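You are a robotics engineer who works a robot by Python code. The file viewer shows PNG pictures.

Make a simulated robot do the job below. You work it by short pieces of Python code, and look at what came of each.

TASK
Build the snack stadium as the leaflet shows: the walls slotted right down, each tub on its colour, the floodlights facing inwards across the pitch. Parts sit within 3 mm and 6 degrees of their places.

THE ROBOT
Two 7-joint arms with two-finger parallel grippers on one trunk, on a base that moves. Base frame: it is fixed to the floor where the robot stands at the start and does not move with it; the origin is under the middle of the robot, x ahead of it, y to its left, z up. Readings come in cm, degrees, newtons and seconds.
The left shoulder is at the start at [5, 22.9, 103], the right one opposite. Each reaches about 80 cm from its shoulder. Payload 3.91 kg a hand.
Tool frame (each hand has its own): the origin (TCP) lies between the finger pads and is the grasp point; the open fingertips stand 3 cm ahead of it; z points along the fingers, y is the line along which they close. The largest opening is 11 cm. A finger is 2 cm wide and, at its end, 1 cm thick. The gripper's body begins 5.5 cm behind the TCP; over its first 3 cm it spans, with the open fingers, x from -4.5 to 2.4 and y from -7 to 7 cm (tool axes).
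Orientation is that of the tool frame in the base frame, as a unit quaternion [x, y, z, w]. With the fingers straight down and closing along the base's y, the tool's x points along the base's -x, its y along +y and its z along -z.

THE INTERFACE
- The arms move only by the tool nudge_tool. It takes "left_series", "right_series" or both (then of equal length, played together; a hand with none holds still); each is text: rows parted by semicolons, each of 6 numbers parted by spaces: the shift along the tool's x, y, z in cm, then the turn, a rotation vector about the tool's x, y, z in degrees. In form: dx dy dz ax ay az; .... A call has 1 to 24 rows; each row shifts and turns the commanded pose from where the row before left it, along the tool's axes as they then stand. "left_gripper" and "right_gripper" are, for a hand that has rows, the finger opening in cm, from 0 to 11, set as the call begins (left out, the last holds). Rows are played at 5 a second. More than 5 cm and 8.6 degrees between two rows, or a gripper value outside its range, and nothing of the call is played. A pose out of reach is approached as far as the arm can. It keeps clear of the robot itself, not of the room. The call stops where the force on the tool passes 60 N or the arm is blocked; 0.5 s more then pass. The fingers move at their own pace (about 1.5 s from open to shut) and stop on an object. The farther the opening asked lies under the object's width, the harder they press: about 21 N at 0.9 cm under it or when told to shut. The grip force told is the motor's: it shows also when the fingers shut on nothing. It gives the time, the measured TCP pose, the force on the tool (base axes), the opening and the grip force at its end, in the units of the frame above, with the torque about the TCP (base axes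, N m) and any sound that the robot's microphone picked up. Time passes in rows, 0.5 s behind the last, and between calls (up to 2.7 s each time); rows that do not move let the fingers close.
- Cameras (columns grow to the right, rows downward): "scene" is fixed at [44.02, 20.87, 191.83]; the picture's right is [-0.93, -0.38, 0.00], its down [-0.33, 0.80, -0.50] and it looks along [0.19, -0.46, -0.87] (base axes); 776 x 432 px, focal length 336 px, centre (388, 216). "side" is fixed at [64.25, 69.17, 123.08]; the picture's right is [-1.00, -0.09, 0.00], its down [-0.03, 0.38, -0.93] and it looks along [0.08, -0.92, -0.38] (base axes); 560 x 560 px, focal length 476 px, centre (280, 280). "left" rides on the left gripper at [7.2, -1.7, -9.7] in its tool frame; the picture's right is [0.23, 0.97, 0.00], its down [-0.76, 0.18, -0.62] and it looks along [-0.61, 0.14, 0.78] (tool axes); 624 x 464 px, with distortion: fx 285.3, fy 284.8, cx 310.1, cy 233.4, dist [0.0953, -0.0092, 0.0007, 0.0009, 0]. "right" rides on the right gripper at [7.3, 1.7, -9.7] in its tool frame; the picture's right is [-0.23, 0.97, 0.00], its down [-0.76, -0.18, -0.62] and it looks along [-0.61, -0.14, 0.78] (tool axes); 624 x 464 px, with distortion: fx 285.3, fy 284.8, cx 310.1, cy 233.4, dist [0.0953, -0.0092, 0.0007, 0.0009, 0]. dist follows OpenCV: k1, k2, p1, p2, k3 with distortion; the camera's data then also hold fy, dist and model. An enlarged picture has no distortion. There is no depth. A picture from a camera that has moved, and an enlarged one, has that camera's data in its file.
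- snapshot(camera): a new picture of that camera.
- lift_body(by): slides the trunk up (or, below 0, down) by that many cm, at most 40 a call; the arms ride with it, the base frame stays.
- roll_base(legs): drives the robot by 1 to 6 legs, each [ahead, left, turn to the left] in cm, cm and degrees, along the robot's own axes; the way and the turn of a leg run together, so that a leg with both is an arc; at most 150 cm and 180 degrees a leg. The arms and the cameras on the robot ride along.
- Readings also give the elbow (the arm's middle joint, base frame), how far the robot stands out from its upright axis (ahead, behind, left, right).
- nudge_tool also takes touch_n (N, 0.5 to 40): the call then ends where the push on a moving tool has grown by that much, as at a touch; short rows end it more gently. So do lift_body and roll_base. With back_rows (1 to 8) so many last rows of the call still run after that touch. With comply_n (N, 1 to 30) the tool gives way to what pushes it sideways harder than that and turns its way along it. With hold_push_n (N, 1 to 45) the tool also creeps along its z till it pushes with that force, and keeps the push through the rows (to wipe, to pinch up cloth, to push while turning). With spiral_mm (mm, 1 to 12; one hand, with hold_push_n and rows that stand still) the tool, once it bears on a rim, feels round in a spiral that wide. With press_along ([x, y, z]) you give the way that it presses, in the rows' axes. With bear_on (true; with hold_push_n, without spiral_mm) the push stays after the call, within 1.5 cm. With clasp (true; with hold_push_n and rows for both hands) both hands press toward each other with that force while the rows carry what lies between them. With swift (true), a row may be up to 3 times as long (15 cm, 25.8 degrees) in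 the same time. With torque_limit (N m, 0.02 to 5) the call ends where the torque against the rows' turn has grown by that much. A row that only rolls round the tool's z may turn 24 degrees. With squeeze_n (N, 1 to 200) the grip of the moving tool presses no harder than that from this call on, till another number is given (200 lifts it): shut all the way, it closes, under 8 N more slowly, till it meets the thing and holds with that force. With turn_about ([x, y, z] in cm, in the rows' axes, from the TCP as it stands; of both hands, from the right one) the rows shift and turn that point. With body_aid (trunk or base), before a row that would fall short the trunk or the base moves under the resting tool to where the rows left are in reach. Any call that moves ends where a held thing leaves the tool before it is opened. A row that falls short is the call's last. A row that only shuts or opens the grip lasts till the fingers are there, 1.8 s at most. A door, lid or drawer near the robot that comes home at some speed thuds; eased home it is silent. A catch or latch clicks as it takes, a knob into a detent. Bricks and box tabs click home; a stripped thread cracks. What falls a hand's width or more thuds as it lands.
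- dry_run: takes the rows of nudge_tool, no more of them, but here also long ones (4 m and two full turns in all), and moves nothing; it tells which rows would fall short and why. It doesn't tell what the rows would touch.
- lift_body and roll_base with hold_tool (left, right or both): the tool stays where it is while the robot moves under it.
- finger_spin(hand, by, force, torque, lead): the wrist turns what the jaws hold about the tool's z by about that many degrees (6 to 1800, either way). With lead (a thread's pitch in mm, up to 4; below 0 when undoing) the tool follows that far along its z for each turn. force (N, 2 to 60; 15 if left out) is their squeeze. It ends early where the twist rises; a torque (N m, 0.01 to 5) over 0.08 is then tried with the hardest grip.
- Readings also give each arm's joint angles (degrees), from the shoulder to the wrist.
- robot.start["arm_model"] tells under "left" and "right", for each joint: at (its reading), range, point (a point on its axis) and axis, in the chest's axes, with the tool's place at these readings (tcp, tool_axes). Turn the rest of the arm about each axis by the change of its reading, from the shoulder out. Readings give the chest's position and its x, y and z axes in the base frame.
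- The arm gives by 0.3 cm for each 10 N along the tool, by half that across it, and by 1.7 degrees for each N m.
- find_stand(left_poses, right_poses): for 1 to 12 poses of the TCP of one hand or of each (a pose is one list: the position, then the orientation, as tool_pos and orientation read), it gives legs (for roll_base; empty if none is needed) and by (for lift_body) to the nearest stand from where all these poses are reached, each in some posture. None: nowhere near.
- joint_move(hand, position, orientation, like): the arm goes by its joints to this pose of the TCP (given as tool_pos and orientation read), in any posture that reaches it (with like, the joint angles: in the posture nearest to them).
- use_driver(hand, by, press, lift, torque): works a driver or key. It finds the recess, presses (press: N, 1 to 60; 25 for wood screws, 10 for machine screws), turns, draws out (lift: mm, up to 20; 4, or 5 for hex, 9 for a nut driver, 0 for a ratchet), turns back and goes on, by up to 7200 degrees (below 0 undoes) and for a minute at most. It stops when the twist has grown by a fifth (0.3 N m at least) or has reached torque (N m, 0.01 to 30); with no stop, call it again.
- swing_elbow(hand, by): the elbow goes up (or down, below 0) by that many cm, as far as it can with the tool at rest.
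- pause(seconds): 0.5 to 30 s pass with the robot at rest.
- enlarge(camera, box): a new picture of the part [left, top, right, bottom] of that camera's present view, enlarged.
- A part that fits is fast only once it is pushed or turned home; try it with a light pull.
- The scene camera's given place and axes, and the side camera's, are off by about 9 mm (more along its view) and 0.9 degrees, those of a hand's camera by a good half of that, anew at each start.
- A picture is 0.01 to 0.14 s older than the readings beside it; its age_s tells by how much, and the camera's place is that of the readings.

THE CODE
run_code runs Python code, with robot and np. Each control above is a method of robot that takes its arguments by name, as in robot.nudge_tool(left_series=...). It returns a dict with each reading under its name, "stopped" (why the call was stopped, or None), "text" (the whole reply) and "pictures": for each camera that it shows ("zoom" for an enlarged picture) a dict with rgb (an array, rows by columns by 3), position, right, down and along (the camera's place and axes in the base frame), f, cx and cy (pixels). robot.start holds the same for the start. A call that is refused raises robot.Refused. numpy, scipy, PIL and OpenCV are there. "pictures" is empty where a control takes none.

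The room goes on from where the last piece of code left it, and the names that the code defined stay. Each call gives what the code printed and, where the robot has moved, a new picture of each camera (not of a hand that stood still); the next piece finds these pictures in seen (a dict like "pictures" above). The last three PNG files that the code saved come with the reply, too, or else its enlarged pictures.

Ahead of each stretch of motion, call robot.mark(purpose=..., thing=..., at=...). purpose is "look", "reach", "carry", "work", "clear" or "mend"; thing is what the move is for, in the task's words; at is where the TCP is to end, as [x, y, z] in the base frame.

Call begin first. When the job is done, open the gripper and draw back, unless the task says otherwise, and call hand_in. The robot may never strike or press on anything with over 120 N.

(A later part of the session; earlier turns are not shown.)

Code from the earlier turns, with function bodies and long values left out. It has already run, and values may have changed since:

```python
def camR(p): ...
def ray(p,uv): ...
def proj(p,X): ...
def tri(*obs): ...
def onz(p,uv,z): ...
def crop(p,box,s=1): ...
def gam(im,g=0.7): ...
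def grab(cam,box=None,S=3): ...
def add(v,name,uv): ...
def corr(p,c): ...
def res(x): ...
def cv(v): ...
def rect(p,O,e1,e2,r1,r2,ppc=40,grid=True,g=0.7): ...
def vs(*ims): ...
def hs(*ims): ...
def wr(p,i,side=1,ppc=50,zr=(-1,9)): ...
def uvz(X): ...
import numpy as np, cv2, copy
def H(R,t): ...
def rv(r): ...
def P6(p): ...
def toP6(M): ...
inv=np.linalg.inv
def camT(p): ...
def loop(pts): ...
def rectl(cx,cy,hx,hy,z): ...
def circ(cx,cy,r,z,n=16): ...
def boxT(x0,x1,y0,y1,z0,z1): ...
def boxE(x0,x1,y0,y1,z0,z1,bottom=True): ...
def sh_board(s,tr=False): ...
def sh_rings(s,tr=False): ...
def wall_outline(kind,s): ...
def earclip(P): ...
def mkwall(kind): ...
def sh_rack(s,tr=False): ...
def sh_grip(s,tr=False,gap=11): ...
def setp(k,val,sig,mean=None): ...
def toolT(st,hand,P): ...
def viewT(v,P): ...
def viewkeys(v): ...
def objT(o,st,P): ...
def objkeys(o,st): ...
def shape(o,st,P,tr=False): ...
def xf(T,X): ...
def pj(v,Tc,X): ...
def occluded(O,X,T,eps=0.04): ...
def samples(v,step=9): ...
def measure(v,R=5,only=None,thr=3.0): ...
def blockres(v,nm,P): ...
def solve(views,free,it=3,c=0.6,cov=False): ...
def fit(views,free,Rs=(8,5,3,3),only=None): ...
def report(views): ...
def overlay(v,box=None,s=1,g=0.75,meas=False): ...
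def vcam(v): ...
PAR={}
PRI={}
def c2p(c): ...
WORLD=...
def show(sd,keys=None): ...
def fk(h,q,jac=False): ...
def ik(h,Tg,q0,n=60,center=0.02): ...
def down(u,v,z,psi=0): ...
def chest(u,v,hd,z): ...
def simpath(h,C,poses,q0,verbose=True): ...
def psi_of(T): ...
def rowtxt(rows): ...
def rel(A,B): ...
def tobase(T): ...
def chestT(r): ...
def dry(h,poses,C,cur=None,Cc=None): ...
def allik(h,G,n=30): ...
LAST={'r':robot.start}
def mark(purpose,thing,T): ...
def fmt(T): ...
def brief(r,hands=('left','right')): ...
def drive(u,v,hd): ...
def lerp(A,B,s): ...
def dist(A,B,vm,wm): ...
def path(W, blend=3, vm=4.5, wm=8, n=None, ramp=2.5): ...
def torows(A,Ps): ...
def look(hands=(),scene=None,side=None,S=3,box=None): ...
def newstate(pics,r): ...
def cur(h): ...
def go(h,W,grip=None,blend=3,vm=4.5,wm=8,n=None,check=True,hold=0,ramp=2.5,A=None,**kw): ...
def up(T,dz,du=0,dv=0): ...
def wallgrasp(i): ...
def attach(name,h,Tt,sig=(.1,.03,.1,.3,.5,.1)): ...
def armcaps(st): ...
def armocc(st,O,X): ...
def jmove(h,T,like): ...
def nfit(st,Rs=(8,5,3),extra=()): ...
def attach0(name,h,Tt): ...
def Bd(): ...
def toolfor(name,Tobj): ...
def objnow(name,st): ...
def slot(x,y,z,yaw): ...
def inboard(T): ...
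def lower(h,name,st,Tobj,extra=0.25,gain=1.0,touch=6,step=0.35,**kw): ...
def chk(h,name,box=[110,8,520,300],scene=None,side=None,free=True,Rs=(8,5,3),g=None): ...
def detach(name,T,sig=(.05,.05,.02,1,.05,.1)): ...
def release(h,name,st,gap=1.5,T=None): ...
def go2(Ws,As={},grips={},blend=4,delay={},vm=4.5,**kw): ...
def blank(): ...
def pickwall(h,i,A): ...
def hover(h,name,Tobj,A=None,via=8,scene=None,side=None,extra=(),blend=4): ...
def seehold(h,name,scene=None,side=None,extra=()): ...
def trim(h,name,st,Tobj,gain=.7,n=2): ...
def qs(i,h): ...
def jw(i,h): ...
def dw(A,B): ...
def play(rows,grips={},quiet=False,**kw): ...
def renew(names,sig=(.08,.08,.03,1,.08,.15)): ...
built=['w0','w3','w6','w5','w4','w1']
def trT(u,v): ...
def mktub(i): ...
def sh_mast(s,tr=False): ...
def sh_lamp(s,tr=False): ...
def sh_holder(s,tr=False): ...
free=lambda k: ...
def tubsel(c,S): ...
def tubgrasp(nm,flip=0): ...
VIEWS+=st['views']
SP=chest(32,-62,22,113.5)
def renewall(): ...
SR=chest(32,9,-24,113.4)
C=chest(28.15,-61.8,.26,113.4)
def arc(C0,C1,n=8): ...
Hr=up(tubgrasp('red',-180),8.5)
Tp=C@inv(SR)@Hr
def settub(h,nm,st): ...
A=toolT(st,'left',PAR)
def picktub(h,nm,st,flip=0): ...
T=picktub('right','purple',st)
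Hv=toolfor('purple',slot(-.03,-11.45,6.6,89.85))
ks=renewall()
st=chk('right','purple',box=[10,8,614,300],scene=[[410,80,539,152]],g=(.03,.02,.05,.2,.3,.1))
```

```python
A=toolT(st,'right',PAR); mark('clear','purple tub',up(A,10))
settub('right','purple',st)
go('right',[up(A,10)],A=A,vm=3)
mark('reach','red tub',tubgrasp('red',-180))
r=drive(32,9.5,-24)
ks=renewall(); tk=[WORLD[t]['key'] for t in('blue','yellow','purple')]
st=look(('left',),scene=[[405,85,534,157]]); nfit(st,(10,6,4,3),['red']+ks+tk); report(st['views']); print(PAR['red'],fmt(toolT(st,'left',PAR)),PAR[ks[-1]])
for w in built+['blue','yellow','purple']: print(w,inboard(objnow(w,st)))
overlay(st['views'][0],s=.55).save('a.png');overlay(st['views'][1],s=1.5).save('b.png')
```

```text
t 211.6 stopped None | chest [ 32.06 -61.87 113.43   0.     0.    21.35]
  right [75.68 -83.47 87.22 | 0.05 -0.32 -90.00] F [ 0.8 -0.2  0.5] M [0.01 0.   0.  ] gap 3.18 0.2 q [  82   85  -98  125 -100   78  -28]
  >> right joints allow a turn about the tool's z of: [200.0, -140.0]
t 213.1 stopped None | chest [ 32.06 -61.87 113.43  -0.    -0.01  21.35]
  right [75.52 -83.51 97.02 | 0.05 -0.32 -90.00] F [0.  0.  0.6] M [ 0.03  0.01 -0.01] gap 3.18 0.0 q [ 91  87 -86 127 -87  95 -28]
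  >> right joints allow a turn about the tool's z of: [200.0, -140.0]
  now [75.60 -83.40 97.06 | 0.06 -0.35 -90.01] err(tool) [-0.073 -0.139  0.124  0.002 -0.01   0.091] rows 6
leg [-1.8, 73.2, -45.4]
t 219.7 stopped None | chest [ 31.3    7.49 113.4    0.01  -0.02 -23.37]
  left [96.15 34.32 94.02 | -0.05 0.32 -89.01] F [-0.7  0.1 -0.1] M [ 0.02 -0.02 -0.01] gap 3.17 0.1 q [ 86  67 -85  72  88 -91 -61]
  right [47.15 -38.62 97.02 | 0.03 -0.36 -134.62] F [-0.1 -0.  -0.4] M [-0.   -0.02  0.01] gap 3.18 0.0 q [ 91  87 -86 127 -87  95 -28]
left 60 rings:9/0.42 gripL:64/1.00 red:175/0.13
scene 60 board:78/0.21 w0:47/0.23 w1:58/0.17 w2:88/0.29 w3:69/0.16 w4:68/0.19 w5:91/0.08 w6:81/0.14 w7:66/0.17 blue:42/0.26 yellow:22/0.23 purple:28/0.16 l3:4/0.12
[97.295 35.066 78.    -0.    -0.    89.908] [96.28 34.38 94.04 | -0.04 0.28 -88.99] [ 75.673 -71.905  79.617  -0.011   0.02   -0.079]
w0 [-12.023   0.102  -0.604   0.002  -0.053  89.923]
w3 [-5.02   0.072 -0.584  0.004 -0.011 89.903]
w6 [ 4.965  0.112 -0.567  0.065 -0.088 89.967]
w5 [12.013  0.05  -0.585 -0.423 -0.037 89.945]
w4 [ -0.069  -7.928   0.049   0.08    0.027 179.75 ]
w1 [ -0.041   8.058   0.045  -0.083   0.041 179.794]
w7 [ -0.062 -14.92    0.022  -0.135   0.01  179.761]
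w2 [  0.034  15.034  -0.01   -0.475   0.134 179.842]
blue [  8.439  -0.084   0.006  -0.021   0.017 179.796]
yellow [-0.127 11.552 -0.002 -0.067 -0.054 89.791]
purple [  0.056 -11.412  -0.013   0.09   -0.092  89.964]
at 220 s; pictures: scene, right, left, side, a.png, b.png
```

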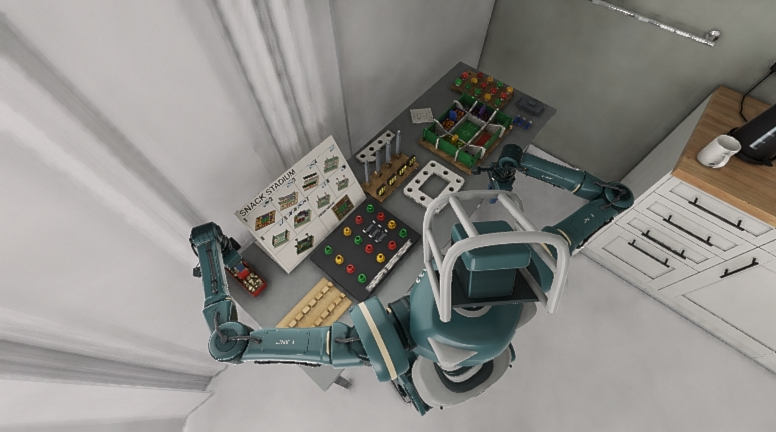

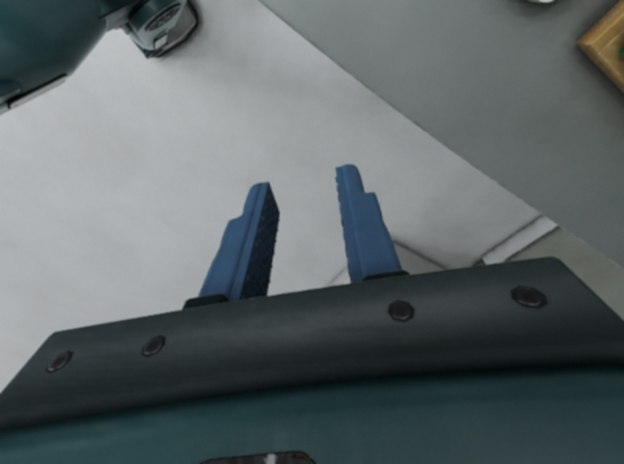

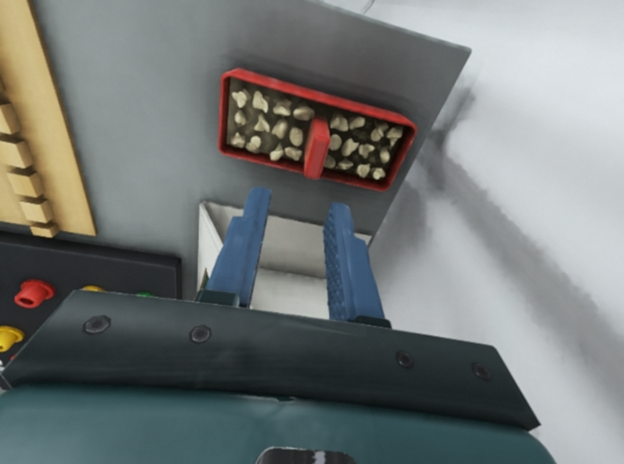

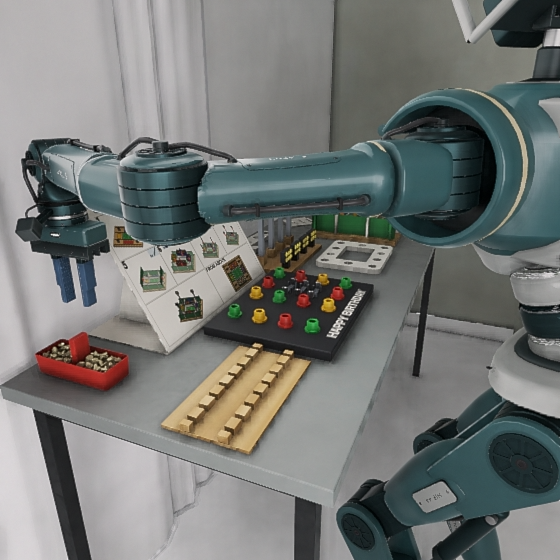

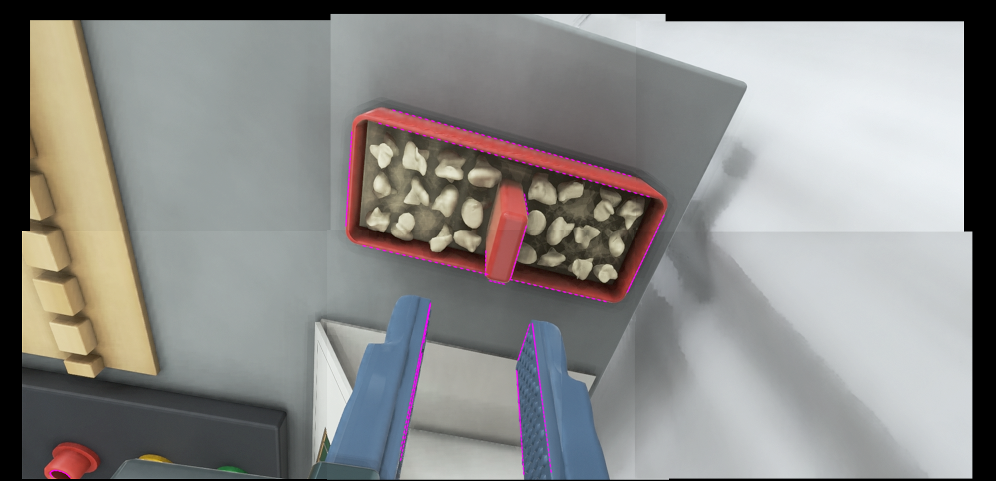

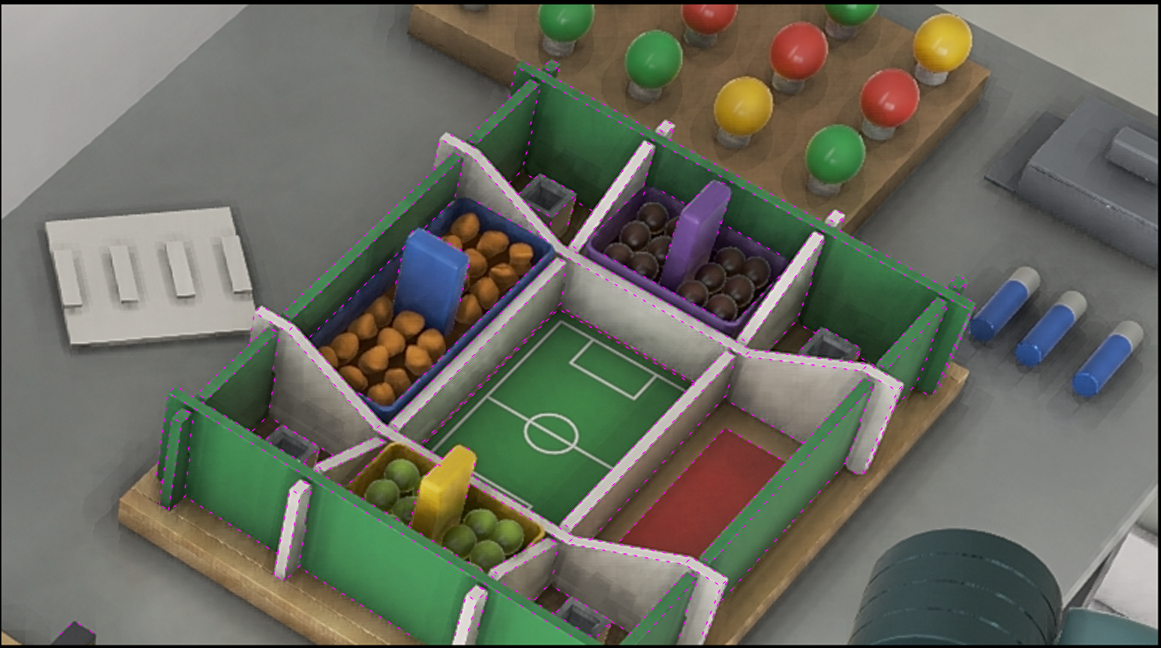

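```python
PAR['red'][5]=PAR['red'][5]
T=picktub('left','red',st,-180)
print(PAR[WORLD['red']['key']])
CM=chest(34,-70.5,-8,113.4)
q=simpath('left',CM,[down(67.2,-71.9,96),down(67.2,-71.9,87),down(90.9,-41.4,100),down(90.9,-41.4,93.2),down(84.2,-83.4,103),down(84.2,-83.4,93.6),down(90.9,-22.2,103),down(90.9,-22.2,93.2),down(67.2,-60.4,103),down(67.2,-60.4,93.6),
  down(83.9,-22.2,84.6),down(75,-40,103,-90),down(67.2,-60.4,103,-179),down(67.2,-60.4,99,-179),down(67.2,-83.4,101,-179)],[86,10,-90,100,88,-85,70])
```

```text
t 221.9 stopped None | chest [ 31.34   7.49 113.4    0.     0.   -23.37]
  left [97.31 34.99 85.46 | -0.21 0.30 -90.07] F [0.4 0.2 0.3] M [0.01 0.01 0.02] gap 3.17 0.1 q [ 76  64 -86  64  88 -80 -66]
  >> left joints allow a turn about the tool's z of: [100.0, -230.0]
  now [97.37 35.05 85.51 | -0.11 0.27 -90.05] err(tool) [-0.02   0.078 -0.005  0.115  0.275 -0.037] rows 9
left 61 gripL:62/0.99 red:178/0.28
grasp err [ 0.041  0.08  -0.073  0.221  0.317 -0.074]
t 222.7 stopped None | chest [ 31.34   7.49 113.4    0.     0.   -23.37]
  left [97.31 34.99 85.46 | -0.21 0.30 -90.07] F [-0.1 -0.3 -0.2] M [ 0.    0.03 -0.01] gap 1.15 21.0 q [ 76  64 -86  64  88 -80 -66]
  >> left joints allow a turn about the tool's z of: [100.0, -230.0]
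h_red_62 [-0.083  0.    -7.573  0.     0.317  0.   ]
[-0.083  0.    -7.573  0.     0.317  0.   ]
left [ 67. -72.  96.] psi 0 q [101.  23. -97. 119.  97. -83. 103.] err 0.00/0.00 margin 25 elbow [ 72. -42. 119.]
left [ 67. -72.  87.] psi 0 q [  87.   22. -102.  118.   82.  -80.  104.] err 0.00/0.00 margin 26 elbow [ 73. -43. 111.]
left [ 91. -41. 100.] psi 0 q [ 99.  55. -94.  79.  94. -95.  32.] err 0.00/0.00 margin 20 elbow [ 65. -27. 116.]
left [ 91. -41.  93.] psi 0 q [ 89.  56. -91.  80.  90. -88.  32.] err 0.00/0.00 margin 27 elbow [ 65. -27. 113.]
left [ 84. -83. 103.] psi 0 q [102.  -3. -93.  58. 102. -94.  69.] err 0.00/0.00 margin 20 elbow [ 72. -56. 120.]
left [ 84. -83.  94.] psi 0 q [ 91.  -2. -93.  61.  93. -88.  71.] err 0.00/0.00 margin 21 elbow [ 72. -56. 114.]
left [ 91. -22. 103.] psi 0 q [ 103.   63.  -94.   54.   90. -100.   -0.] err 0.00/0.00 margin 15 elbow [ 61. -24. 117.]
left [ 91. -22.  93.] psi 0 q [ 87.  65. -87.  57.  89. -89.   1.] err 0.00/0.00 margin 26 elbow [ 61. -24. 113.]
left [ 67. -60. 103.] psi 0 q [109.  47. -91. 131. 108. -92.  92.] err 0.00/0.00 margin 13 elbow [ 66. -30. 121.]
left [ 67. -60.  94.] psi 0 q [ 97.  47. -99. 134.  91. -84.  94.] err 0.00/0.00 margin 10 elbow [ 67. -31. 116.]
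left [ 84. -22.  85.] psi 0 q [ 70.  77. -83.  77.  89. -77.   8.] err 0.00/0.00 margin 38 elbow [ 55. -20. 111.]
left [ 75. -40. 103.] psi -90 q [  91.   79.  -74.  118.   98. -105.  -42.] err 0.00/0.00 margin 10 elbow [ 54. -20. 114.]
left [ 67. -60. 103.] psi -179 q [109.  47. -92. 131. 108. -91. -87.] err 0.00/0.00 margin 13 elbow [ 66. -30. 121.]
left [ 67. -60.  99.] psi -179 q [106.  47. -96. 133. 101. -87. -86.] err 0.00/0.00 margin 11 elbow [ 67. -30. 119.]
left [ 67. -83. 101.] psi -179 q [106.   2. -93.  97. 105. -86. -77.] err 0.00/0.00 margin 25 elbow [ 72. -54. 122.]
at 223 s; pictures: scene, left, side, g.png
```

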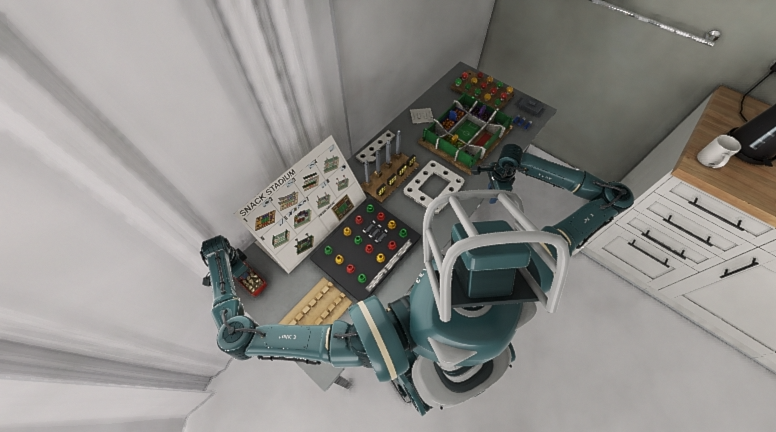

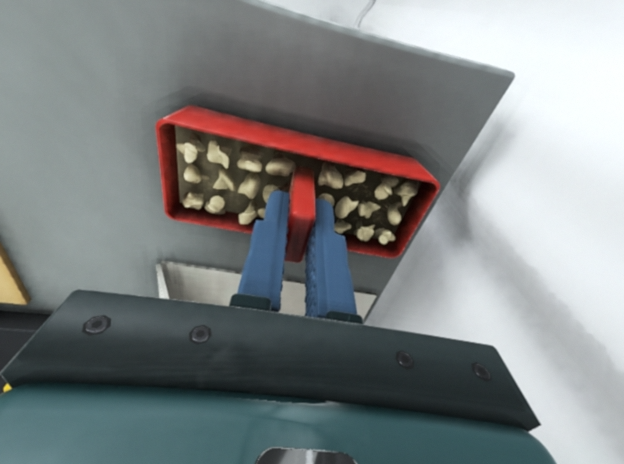

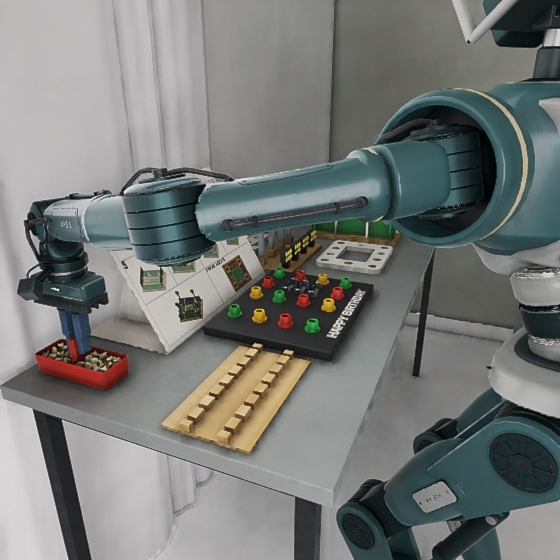

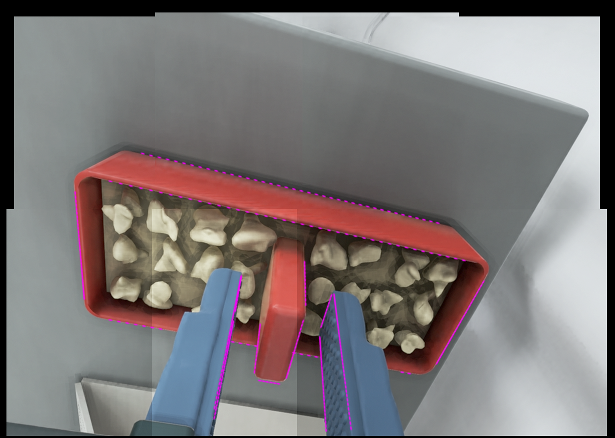

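```python
C=chestT(LAST['r']); Tg=toolfor('red',slot(-8.52,.06,0,179.85)); mark('carry','red tub',Tg)
Tp=C@inv(CM)@up(Tg,10.5); print(fmt(Tp))
go('left',[up(T,8),down(74,32,97,-65),Tp],A=T,blend=(3,10),vm=3.8)
r=drive(34,-70.5,-8)
Hv=toolfor('red',slot(-8.52,.06,6.6,179.85))
st=look(('left',)); nfit(st,(10,6,4,3),[WORLD['red']['key']]); report(st['views']); print(PAR[WORLD['red']['key']],inboard(objnow('red',st)))
overlay(st['views'][0],s=.6).save('a.png')
```

```text
[62.91 -2.57 97.69 | -0.01 0.34 -15.60]
t 227.0 stopped None | chest [ 31.33   7.53 113.94   0.01  -0.   -23.37]
  left [62.72 -2.49 97.62 | -0.11 -0.03 -15.85] F [ 0.4 -0.1 -0.2] M [-0.03  0.03  0.01] gap 1.14 20.7 q [ 90  23 -85 120  93 -94 104]
  >> left joints allow a turn about the tool's z of: [270.0, -70.0]
  now [62.75 -2.37 97.61 | -0.05 0.02 -15.89] err(tool) [ 0.212  0.152  0.085  0.037 -0.314  0.29 ] rows 20
leg [23.7, -74.6, 15.4]
t 233.8 stopped None | chest [ 33.08 -70.03 113.91   0.02   0.02  -8.77]
  left [66.01 -71.71 97.54 | -0.11 -0.02 -1.39] F [-0.  -0.2 -0.9] M [ 0.06 -0.01  0.03] gap 1.14 20.8 q [ 90  23 -85 120  93 -94 104]
  right [59.93 -110.76 97.12 | 0.02 -0.26 -119.94] F [-0.3 -0.2 -0.7] M [0.   0.   0.03] gap 3.18 0.0 q [ 89  87 -84 127 -88  94 -28]
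left 62 board:104/0.75 holes:112/0.10 gripL:69/1.30 w0:231/0.26 w1:54/0.22 w2:42/1.34 w3:74/0.30 w4:95/0.58 w5:5/0.58 w6:118/0.26 w7:113/0.45 blue:22/0.41 yellow:36/1.03 purple:53/0.86 red:158/0.20 l1:8/0.35 l2:14/0.33 l3:25/0.41
[-0.102  0.003 -7.544 -0.079  0.501 -0.043] [ -9.575   0.158  10.483   0.065   0.559 178.754]
at 234 s; pictures: scene, right, left, side, a.png
```

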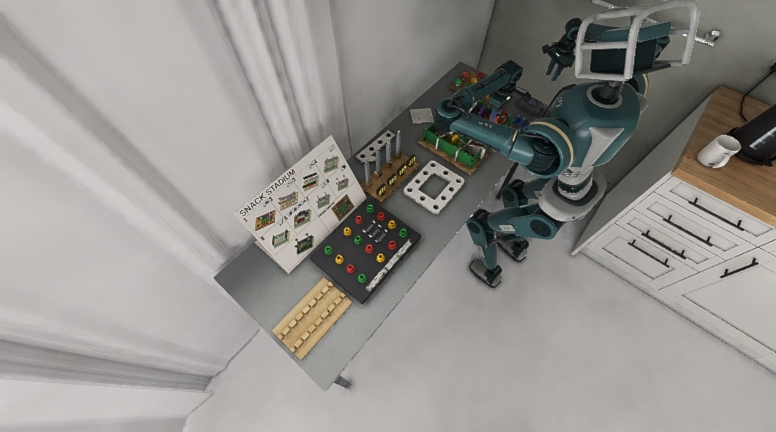

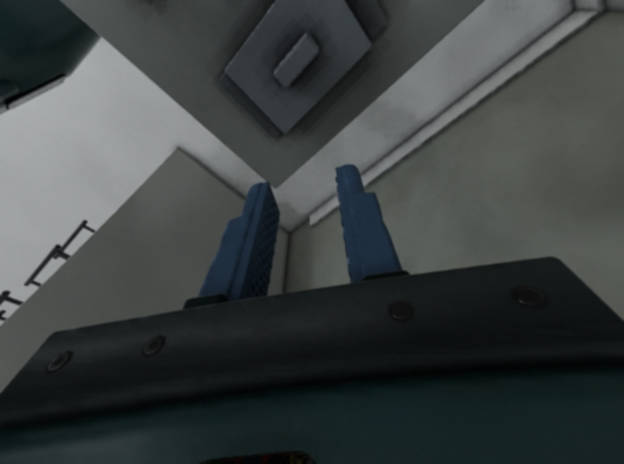

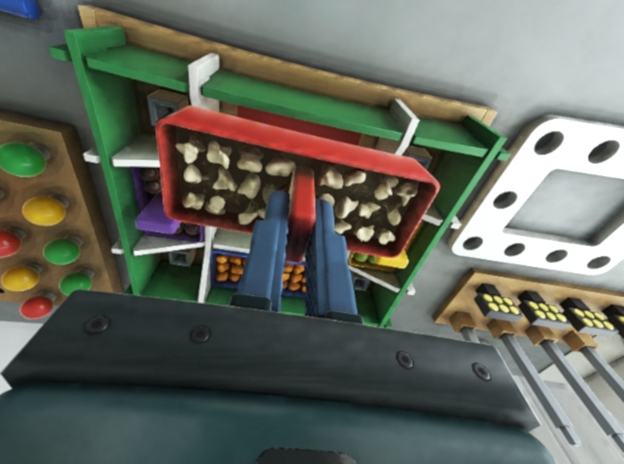

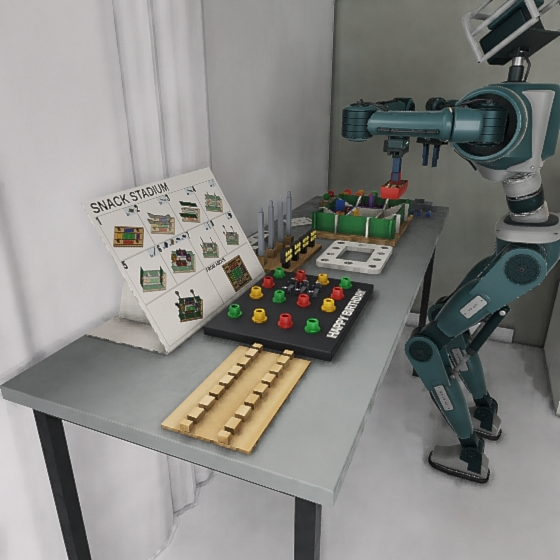

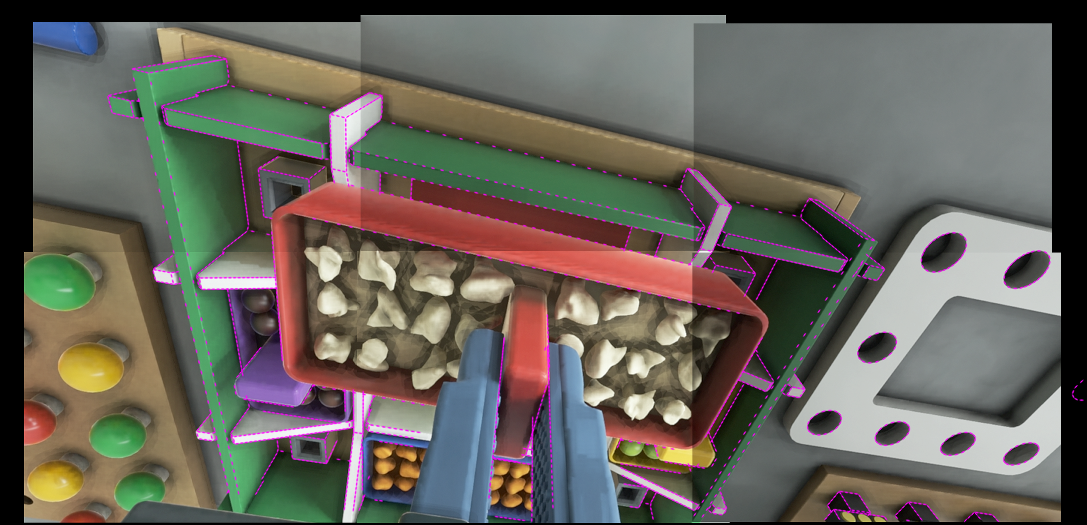

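```python
import inspect
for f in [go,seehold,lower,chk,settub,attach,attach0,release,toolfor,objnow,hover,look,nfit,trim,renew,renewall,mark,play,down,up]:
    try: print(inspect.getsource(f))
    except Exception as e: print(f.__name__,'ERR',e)
print(fmt(Hv), fmt(toolT(st,'left',PAR)), fmt(cur('left')))
print(WORLD['red'], WORLD['m3'].keys())
```

```text
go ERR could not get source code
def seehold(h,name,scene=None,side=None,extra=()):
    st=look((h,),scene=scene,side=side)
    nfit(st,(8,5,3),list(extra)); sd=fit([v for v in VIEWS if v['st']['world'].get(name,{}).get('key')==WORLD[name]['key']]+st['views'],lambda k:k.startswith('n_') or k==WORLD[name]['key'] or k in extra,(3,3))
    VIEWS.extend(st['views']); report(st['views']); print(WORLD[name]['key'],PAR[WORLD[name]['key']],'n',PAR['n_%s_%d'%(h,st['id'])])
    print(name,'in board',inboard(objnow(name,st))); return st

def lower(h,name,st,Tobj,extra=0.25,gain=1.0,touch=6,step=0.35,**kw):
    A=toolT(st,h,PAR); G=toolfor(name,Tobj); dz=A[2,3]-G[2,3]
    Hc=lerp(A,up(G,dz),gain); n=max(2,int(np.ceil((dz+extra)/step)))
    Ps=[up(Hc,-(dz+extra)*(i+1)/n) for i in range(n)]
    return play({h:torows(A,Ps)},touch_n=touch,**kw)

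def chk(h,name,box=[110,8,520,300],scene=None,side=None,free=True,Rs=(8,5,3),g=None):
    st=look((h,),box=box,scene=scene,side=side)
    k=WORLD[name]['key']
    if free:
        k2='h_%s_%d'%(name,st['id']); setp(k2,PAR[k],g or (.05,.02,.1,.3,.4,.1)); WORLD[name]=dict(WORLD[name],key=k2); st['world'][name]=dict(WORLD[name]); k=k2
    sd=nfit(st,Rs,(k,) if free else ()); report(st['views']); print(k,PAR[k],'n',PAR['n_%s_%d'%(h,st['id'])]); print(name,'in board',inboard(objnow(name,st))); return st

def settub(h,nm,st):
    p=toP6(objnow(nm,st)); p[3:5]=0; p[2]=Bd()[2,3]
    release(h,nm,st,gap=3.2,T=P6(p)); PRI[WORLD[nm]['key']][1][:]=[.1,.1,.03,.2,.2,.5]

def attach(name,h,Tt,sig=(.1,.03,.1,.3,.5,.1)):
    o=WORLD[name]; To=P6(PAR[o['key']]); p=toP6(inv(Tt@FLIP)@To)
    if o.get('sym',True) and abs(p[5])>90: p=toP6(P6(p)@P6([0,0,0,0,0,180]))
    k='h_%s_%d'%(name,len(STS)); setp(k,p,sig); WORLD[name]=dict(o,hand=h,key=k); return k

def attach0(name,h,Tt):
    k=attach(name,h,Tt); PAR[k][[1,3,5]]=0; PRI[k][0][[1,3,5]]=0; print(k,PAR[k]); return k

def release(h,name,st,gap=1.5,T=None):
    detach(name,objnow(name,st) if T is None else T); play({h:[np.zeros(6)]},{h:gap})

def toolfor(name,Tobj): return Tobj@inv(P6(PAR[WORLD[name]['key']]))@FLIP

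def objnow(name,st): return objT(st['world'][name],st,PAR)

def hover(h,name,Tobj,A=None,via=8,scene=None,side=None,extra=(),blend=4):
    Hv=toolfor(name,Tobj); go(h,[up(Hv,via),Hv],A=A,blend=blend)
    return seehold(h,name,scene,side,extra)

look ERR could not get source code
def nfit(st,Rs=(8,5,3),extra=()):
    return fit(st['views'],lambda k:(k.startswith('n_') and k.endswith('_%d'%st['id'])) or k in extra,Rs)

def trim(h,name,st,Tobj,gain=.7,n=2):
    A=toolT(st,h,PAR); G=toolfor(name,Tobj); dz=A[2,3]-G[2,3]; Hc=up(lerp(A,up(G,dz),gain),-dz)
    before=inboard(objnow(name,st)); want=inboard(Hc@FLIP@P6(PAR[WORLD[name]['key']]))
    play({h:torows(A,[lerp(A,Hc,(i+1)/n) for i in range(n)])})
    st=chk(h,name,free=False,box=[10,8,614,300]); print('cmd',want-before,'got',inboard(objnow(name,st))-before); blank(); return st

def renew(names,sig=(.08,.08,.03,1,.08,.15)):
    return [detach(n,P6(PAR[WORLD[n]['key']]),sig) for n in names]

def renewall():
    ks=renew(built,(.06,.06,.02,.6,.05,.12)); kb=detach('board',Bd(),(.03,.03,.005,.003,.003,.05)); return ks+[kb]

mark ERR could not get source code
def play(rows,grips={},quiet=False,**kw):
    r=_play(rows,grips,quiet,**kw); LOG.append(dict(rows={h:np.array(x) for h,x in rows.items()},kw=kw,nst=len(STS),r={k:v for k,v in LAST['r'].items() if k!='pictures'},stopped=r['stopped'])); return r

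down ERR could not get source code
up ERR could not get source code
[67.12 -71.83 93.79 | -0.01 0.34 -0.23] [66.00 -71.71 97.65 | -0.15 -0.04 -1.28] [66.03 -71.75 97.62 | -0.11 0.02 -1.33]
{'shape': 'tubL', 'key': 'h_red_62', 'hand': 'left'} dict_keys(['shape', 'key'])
at 234 s; pictures: none, as the robot has not moved
```

```python
import os
go('left',[Hv],A=toolT(st,'left',PAR),vm=1.5)
tubkeys=renew(['blue','yellow','purple'],(.06,.06,.02,.1,.1,.2))
st=seehold('left','red',side=[[330,160,423,253]],extra=renewall()+tubkeys)
for n in built+['blue','yellow','purple']: print(n,inboard(P6(PAR[WORLD[n]['key']])))
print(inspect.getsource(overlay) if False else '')
```

```text
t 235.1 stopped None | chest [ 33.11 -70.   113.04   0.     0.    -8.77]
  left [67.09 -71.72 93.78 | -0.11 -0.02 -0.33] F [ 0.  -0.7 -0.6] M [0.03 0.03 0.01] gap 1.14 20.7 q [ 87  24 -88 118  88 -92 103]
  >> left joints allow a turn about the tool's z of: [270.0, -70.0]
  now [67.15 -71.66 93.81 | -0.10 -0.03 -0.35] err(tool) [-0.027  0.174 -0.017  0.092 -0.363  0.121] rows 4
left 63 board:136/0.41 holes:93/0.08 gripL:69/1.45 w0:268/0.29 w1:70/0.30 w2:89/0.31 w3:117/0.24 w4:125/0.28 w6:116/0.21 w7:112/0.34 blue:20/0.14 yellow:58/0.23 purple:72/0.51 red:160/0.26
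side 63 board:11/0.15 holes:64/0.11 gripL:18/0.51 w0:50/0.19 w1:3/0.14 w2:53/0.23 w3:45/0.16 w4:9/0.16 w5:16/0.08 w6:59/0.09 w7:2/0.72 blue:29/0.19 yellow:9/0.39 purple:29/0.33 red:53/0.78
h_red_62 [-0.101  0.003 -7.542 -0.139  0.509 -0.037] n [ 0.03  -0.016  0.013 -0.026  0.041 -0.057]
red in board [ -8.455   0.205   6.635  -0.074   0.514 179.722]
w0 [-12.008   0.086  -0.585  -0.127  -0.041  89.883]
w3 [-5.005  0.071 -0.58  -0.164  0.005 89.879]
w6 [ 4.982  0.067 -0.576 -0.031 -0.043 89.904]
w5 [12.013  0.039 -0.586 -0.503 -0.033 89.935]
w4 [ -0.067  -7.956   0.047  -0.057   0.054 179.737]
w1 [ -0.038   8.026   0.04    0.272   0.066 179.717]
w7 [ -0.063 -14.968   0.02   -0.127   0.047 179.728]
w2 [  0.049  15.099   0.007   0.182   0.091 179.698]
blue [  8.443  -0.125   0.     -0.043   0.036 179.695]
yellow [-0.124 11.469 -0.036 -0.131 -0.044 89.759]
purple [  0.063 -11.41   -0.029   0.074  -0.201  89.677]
at 235 s; pictures: scene, left, side, 965_zoom.png, 966_zoom.png, 967_zoom.png
```

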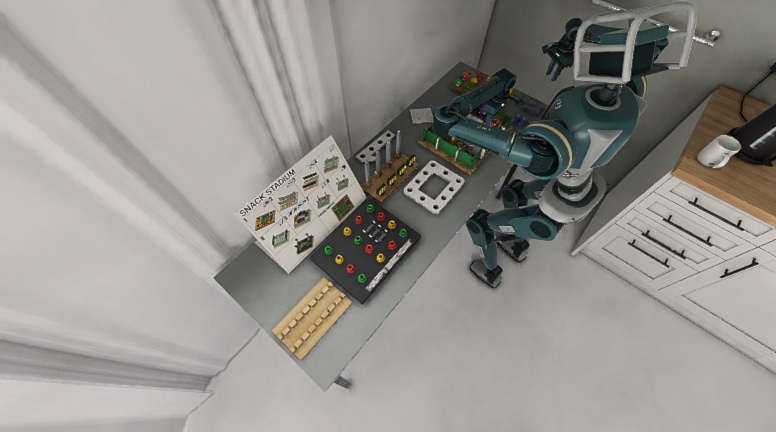

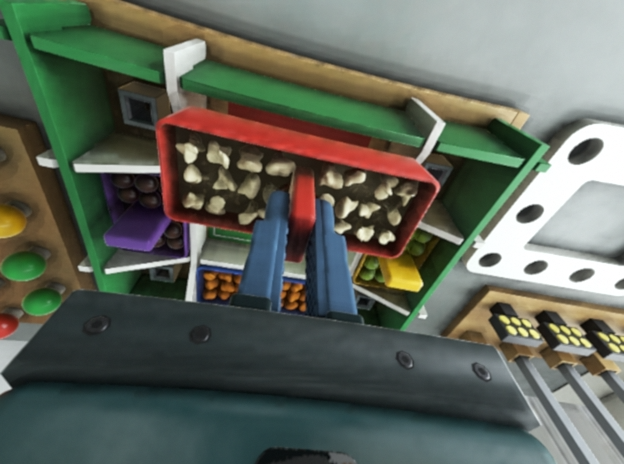

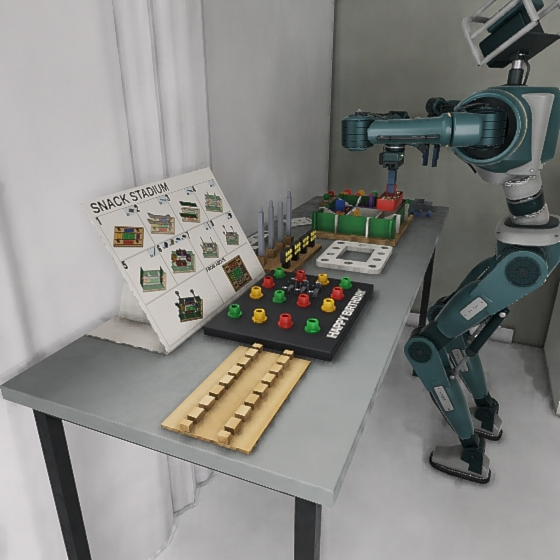

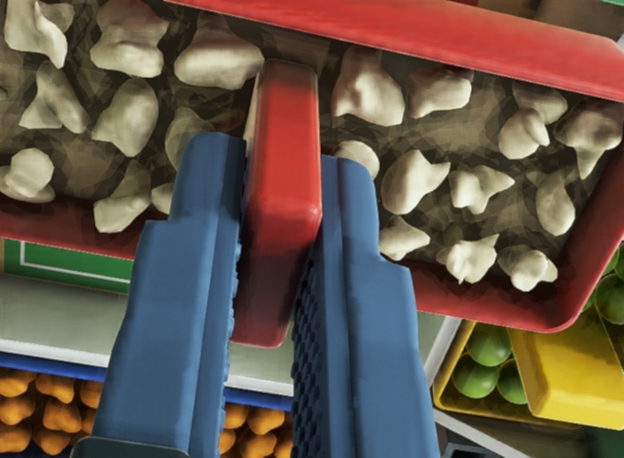

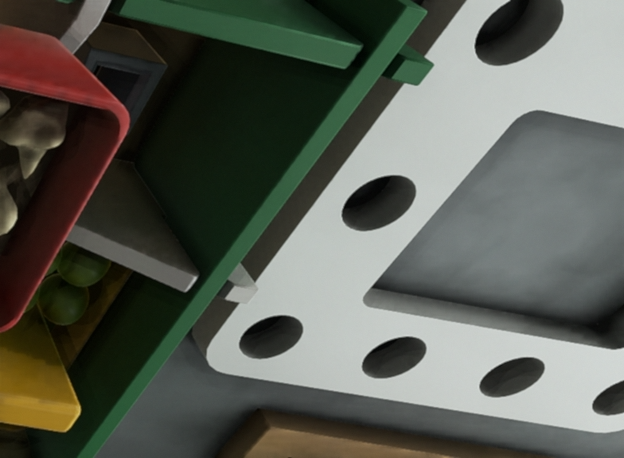

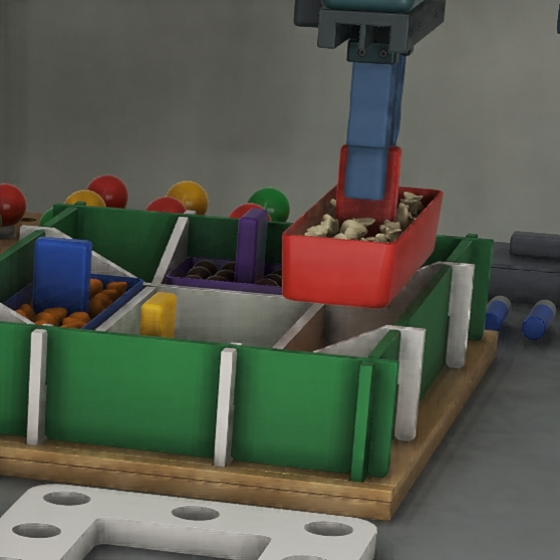

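```python
lower('left','red',st,slot(-8.52,.05,0,179.85),gain=.6,step=.45,touch=5,extra=.3)
st=chk('left','red',box=[10,8,614,300]); blank()
```

```text
t 238.6 stopped None | chest [ 33.1  -70.   113.05  -0.    -0.01  -8.77]
  left [67.08 -72.11 87.10 | 0.02 0.58 -0.22] F [-0.   0.1  3.1] M [ 0.05 -0.09 -0.04] gap 1.14 20.7 q [ 80  23 -94 116  79 -87 102]
  >> left joints allow a turn about the tool's z of: [270.0, -70.0]
left 64 board:151/0.63 holes:9/0.13 gripL:70/1.24 w0:226/0.28 w1:173/0.42 w2:89/0.41 w3:191/0.22 w4:202/0.44 w7:51/0.43 yellow:7/0.24 purple:46/0.51 red:73/0.24
h_red_64 [-0.093 -0.017 -7.586 -0.31   0.747  0.054] n [ 0.051  0.013 -0.003  0.068  0.053 -0.02 ]
red in board [ -8.576  -0.039  -0.046  -0.276   0.128 179.873]
at 239 s; pictures: scene, left, side
```

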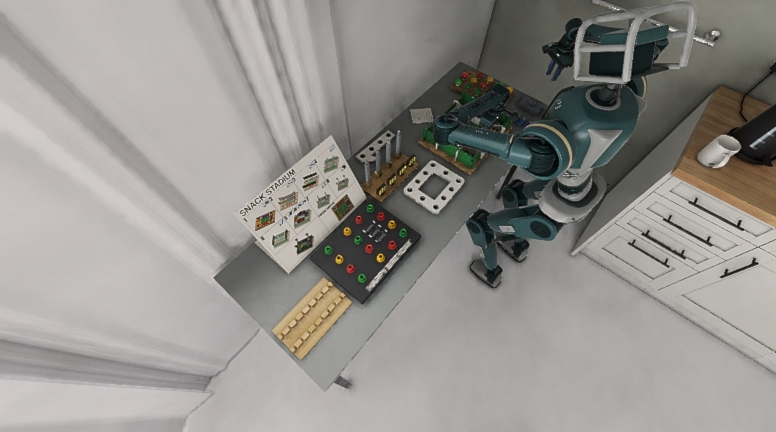

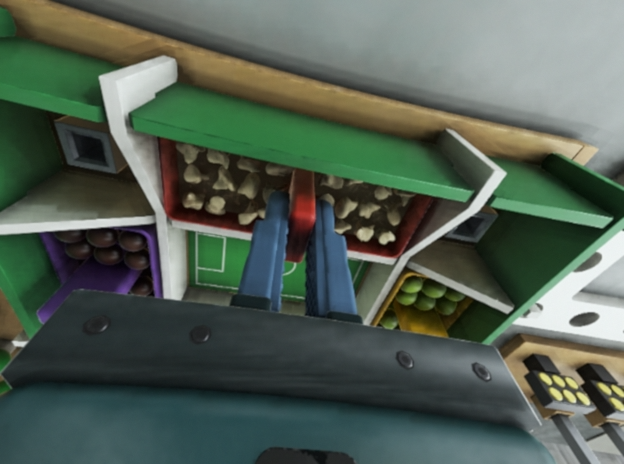

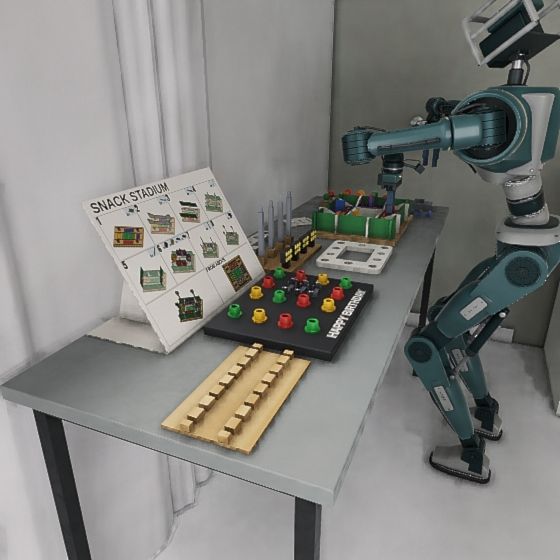

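```python
A=toolT(st,'left',PAR)
mark('clear','red tub',up(A,10))
settub('left','red',st)
pm=PAR[WORLD['m3']['key']]; print(pm)
Hm=down(pm[0],pm[1],99.0,0.6)
mark('reach','mast',down(pm[0],pm[1],92.5,0.6))
go('left',[up(A,12.5),up(Hm,1.0,-3,-5),Hm],A=A,blend=[5,4],vm=3.8)
st=look(('left',),scene=[[360,110,460,200]] if False else None,side=[[245,175,338,268]],box=[10,8,614,330])
ms=[WORLD['m%d'%i]['key'] for i in range(4)]; ls=[WORLD['l%d'%i]['key'] for i in range(4)]
print(ms,ls,[PRI[k][1] for k in ms[:1]+ls[:1]])
```

```text
t 239.4 stopped None | chest [ 33.12 -70.   113.04   0.     0.    -8.77]
  left [67.08 -71.95 86.89 | 0.02 0.58 -0.22] F [0.4 0.5 0.2] M [-0.01 -0.   -0.02] gap 3.14 0.0 q [ 80  23 -94 116  79 -87 102]
  >> left joints allow a turn about the tool's z of: [270.0, -70.0]
[ 90.915 -41.42   79.2     0.186   0.208   0.514]
t 243.1 stopped None | chest [ 33.01 -70.01 113.34   0.     0.    -8.77]
  left [90.84 -41.24 98.74 | 0.10 0.13 0.70] F [-0.1 -0.1  0.7] M [-0.01  0.02 -0.01] gap 3.14 0.0 q [ 90  54 -82  78  88 -98  32]
  >> left joints allow a turn about the tool's z of: [200.0, -140.0]
  now [90.93 -41.21 98.78 | 0.09 0.19 0.65] err(tool) [-0.017  0.205  0.222 -0.087  0.188 -0.055] rows 16
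['m0', 'm1', 'm2', 'm3'] ['l0', 'l1', 'l2', 'l3'] [array([1.  , 1.  , 0.03, 1.  , 1.  , 3.  ]), array([1.  , 1.  , 0.1 , 0.05, 0.05, 3.  ])]
at 243 s; pictures: scene, left, side, 992_zoom.png, 993_zoom.png, 994_zoom.png
```

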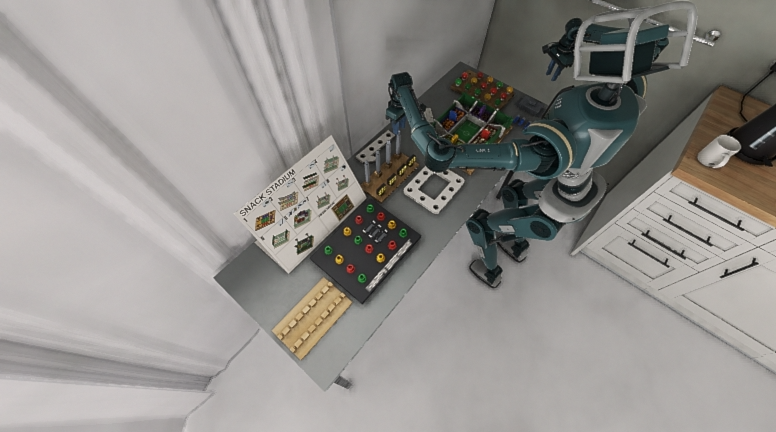

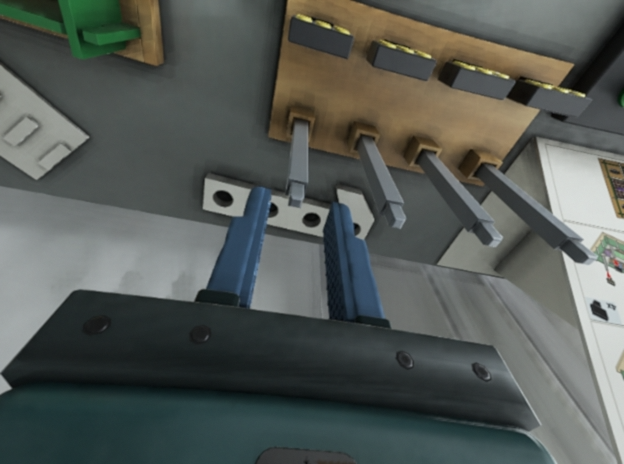

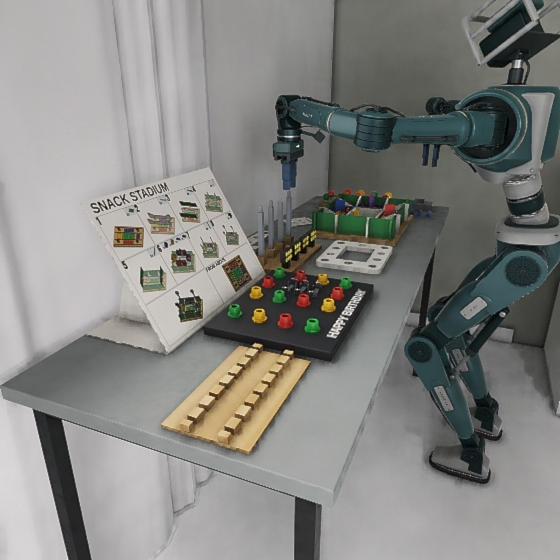

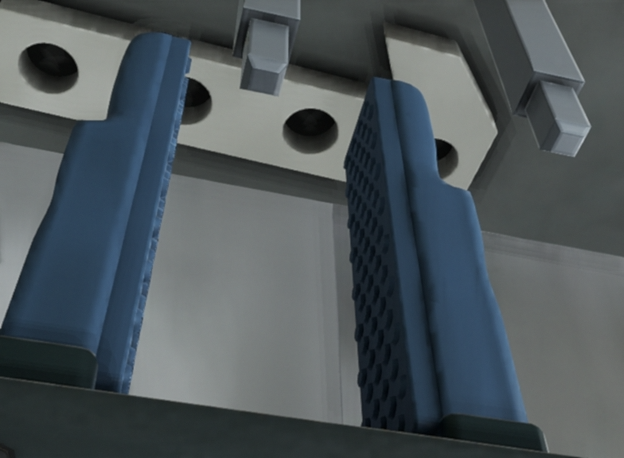

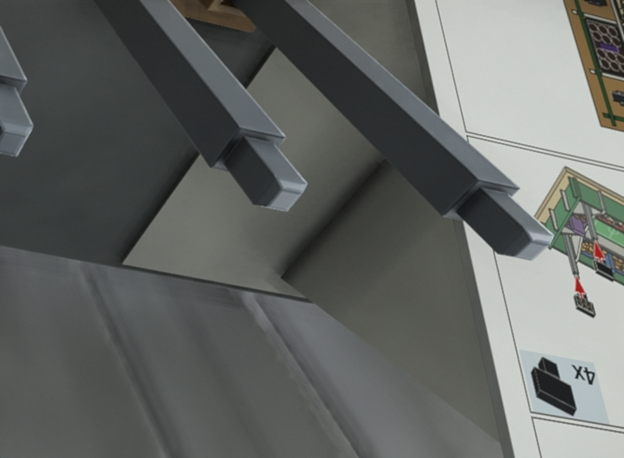

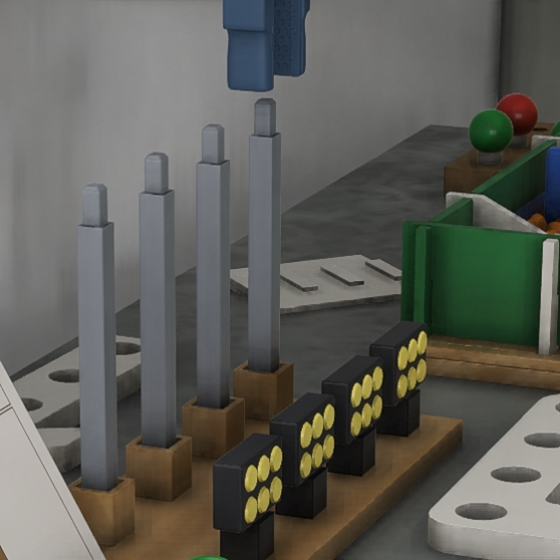

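```python
nfit(st,(8,5,3)); report(st['views']); print(PAR['n_left_%d'%st['id']])
old=[v for v in VIEWS if any(v['st']['world'].get('m%d'%i,{}).get('key')=='m%d'%i for i in range(4))]
print(len(old),len(VIEWS))
for k in ms+ls: print(k,PAR[k])
sd=fit(st['views'],lambda k:k=='n_left_%d'%st['id'] or k in ms+ls or k in('s_mast',),(5,3,3)) if False else None
im=overlay(st['views'][0],[250,8,614,280],3)
print(type(im)); print(PAR['s_mast'],PAR['s_lamp'])
```

```text
left 65 board:4/2.47 gripL:65/1.22 w2:34/1.00 w5:71/0.51 m0:129/0.51 l0:56/1.09 m1:116/0.40 l1:56/0.92 m2:98/0.49 l2:55/0.75 m3:63/0.21 l3:54/0.40
side 65 board:2/0.82 holes:41/0.08 gripL:14/0.65 w1:2/0.53 w2:25/0.25 w4:1/0.30 w5:49/0.24 w6:19/0.14 blue:10/0.13 m0:93/0.30 l0:46/0.86 m1:94/0.22 l1:46/0.54 m2:89/0.20 l2:41/0.76 m3:85/0.31 l3:39/0.62
[ 0.061 -0.098  0.076 -0.058  0.229  0.066]
85 85
m0 [ 90.944 -22.206  79.196   0.301   0.259   1.561]
m1 [ 90.931 -28.609  79.206   0.243   0.204   0.968]
m2 [ 90.924 -35.01   79.198   0.273   0.227   0.577]
m3 [ 90.915 -41.42   79.2     0.186   0.208   0.514]
l0 [ 83.979 -22.249  79.203   0.002  -0.04    0.65 ]
l1 [ 83.949 -28.635  79.232   0.017  -0.071   0.45 ]
l2 [ 83.947 -35.028  79.228  -0.079  -0.103   0.154]
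l3 [ 83.946 -41.437  79.223  -0.021  -0.129   0.195]
<class 'PIL.Image.Image'>
[ 0.6   13.994  0.407  1.679] [0.681 2.252 1.975 4.796 0.88  1.4   2.8   4.2   0.6   0.8  ]
at 243 s; pictures: none, as the robot has not moved
```

```python
import time
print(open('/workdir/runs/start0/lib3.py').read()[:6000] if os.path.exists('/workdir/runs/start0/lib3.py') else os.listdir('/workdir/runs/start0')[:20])
print([ (v['cam'] if 'cam' in v else v.get('name'),v['st']['id']) for v in VIEWS])
print(st['views'][0].keys())
```

```text
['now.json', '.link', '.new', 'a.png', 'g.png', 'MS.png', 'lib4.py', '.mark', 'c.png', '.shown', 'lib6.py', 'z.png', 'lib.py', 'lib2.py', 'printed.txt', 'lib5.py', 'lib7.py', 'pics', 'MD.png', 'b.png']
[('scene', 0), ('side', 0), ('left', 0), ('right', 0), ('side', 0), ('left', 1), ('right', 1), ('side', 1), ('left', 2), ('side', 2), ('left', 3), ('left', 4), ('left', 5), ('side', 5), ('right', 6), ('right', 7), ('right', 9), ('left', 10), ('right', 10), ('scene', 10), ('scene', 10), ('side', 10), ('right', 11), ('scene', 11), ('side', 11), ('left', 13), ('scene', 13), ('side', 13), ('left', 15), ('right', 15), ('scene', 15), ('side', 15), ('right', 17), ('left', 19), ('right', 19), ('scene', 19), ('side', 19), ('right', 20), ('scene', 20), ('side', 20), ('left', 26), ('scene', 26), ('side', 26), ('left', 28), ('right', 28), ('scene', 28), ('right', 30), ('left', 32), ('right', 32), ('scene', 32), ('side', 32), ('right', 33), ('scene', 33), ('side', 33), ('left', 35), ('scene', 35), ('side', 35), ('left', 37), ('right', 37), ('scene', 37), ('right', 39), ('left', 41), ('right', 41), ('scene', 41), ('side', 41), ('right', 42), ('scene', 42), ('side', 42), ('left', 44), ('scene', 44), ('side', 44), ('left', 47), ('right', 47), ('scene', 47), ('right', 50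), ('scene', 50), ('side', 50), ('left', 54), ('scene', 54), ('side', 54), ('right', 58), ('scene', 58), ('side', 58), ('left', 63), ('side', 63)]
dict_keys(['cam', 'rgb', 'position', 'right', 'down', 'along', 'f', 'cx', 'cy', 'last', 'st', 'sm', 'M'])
at 243 s; pictures: none, as the robot has not moved
```

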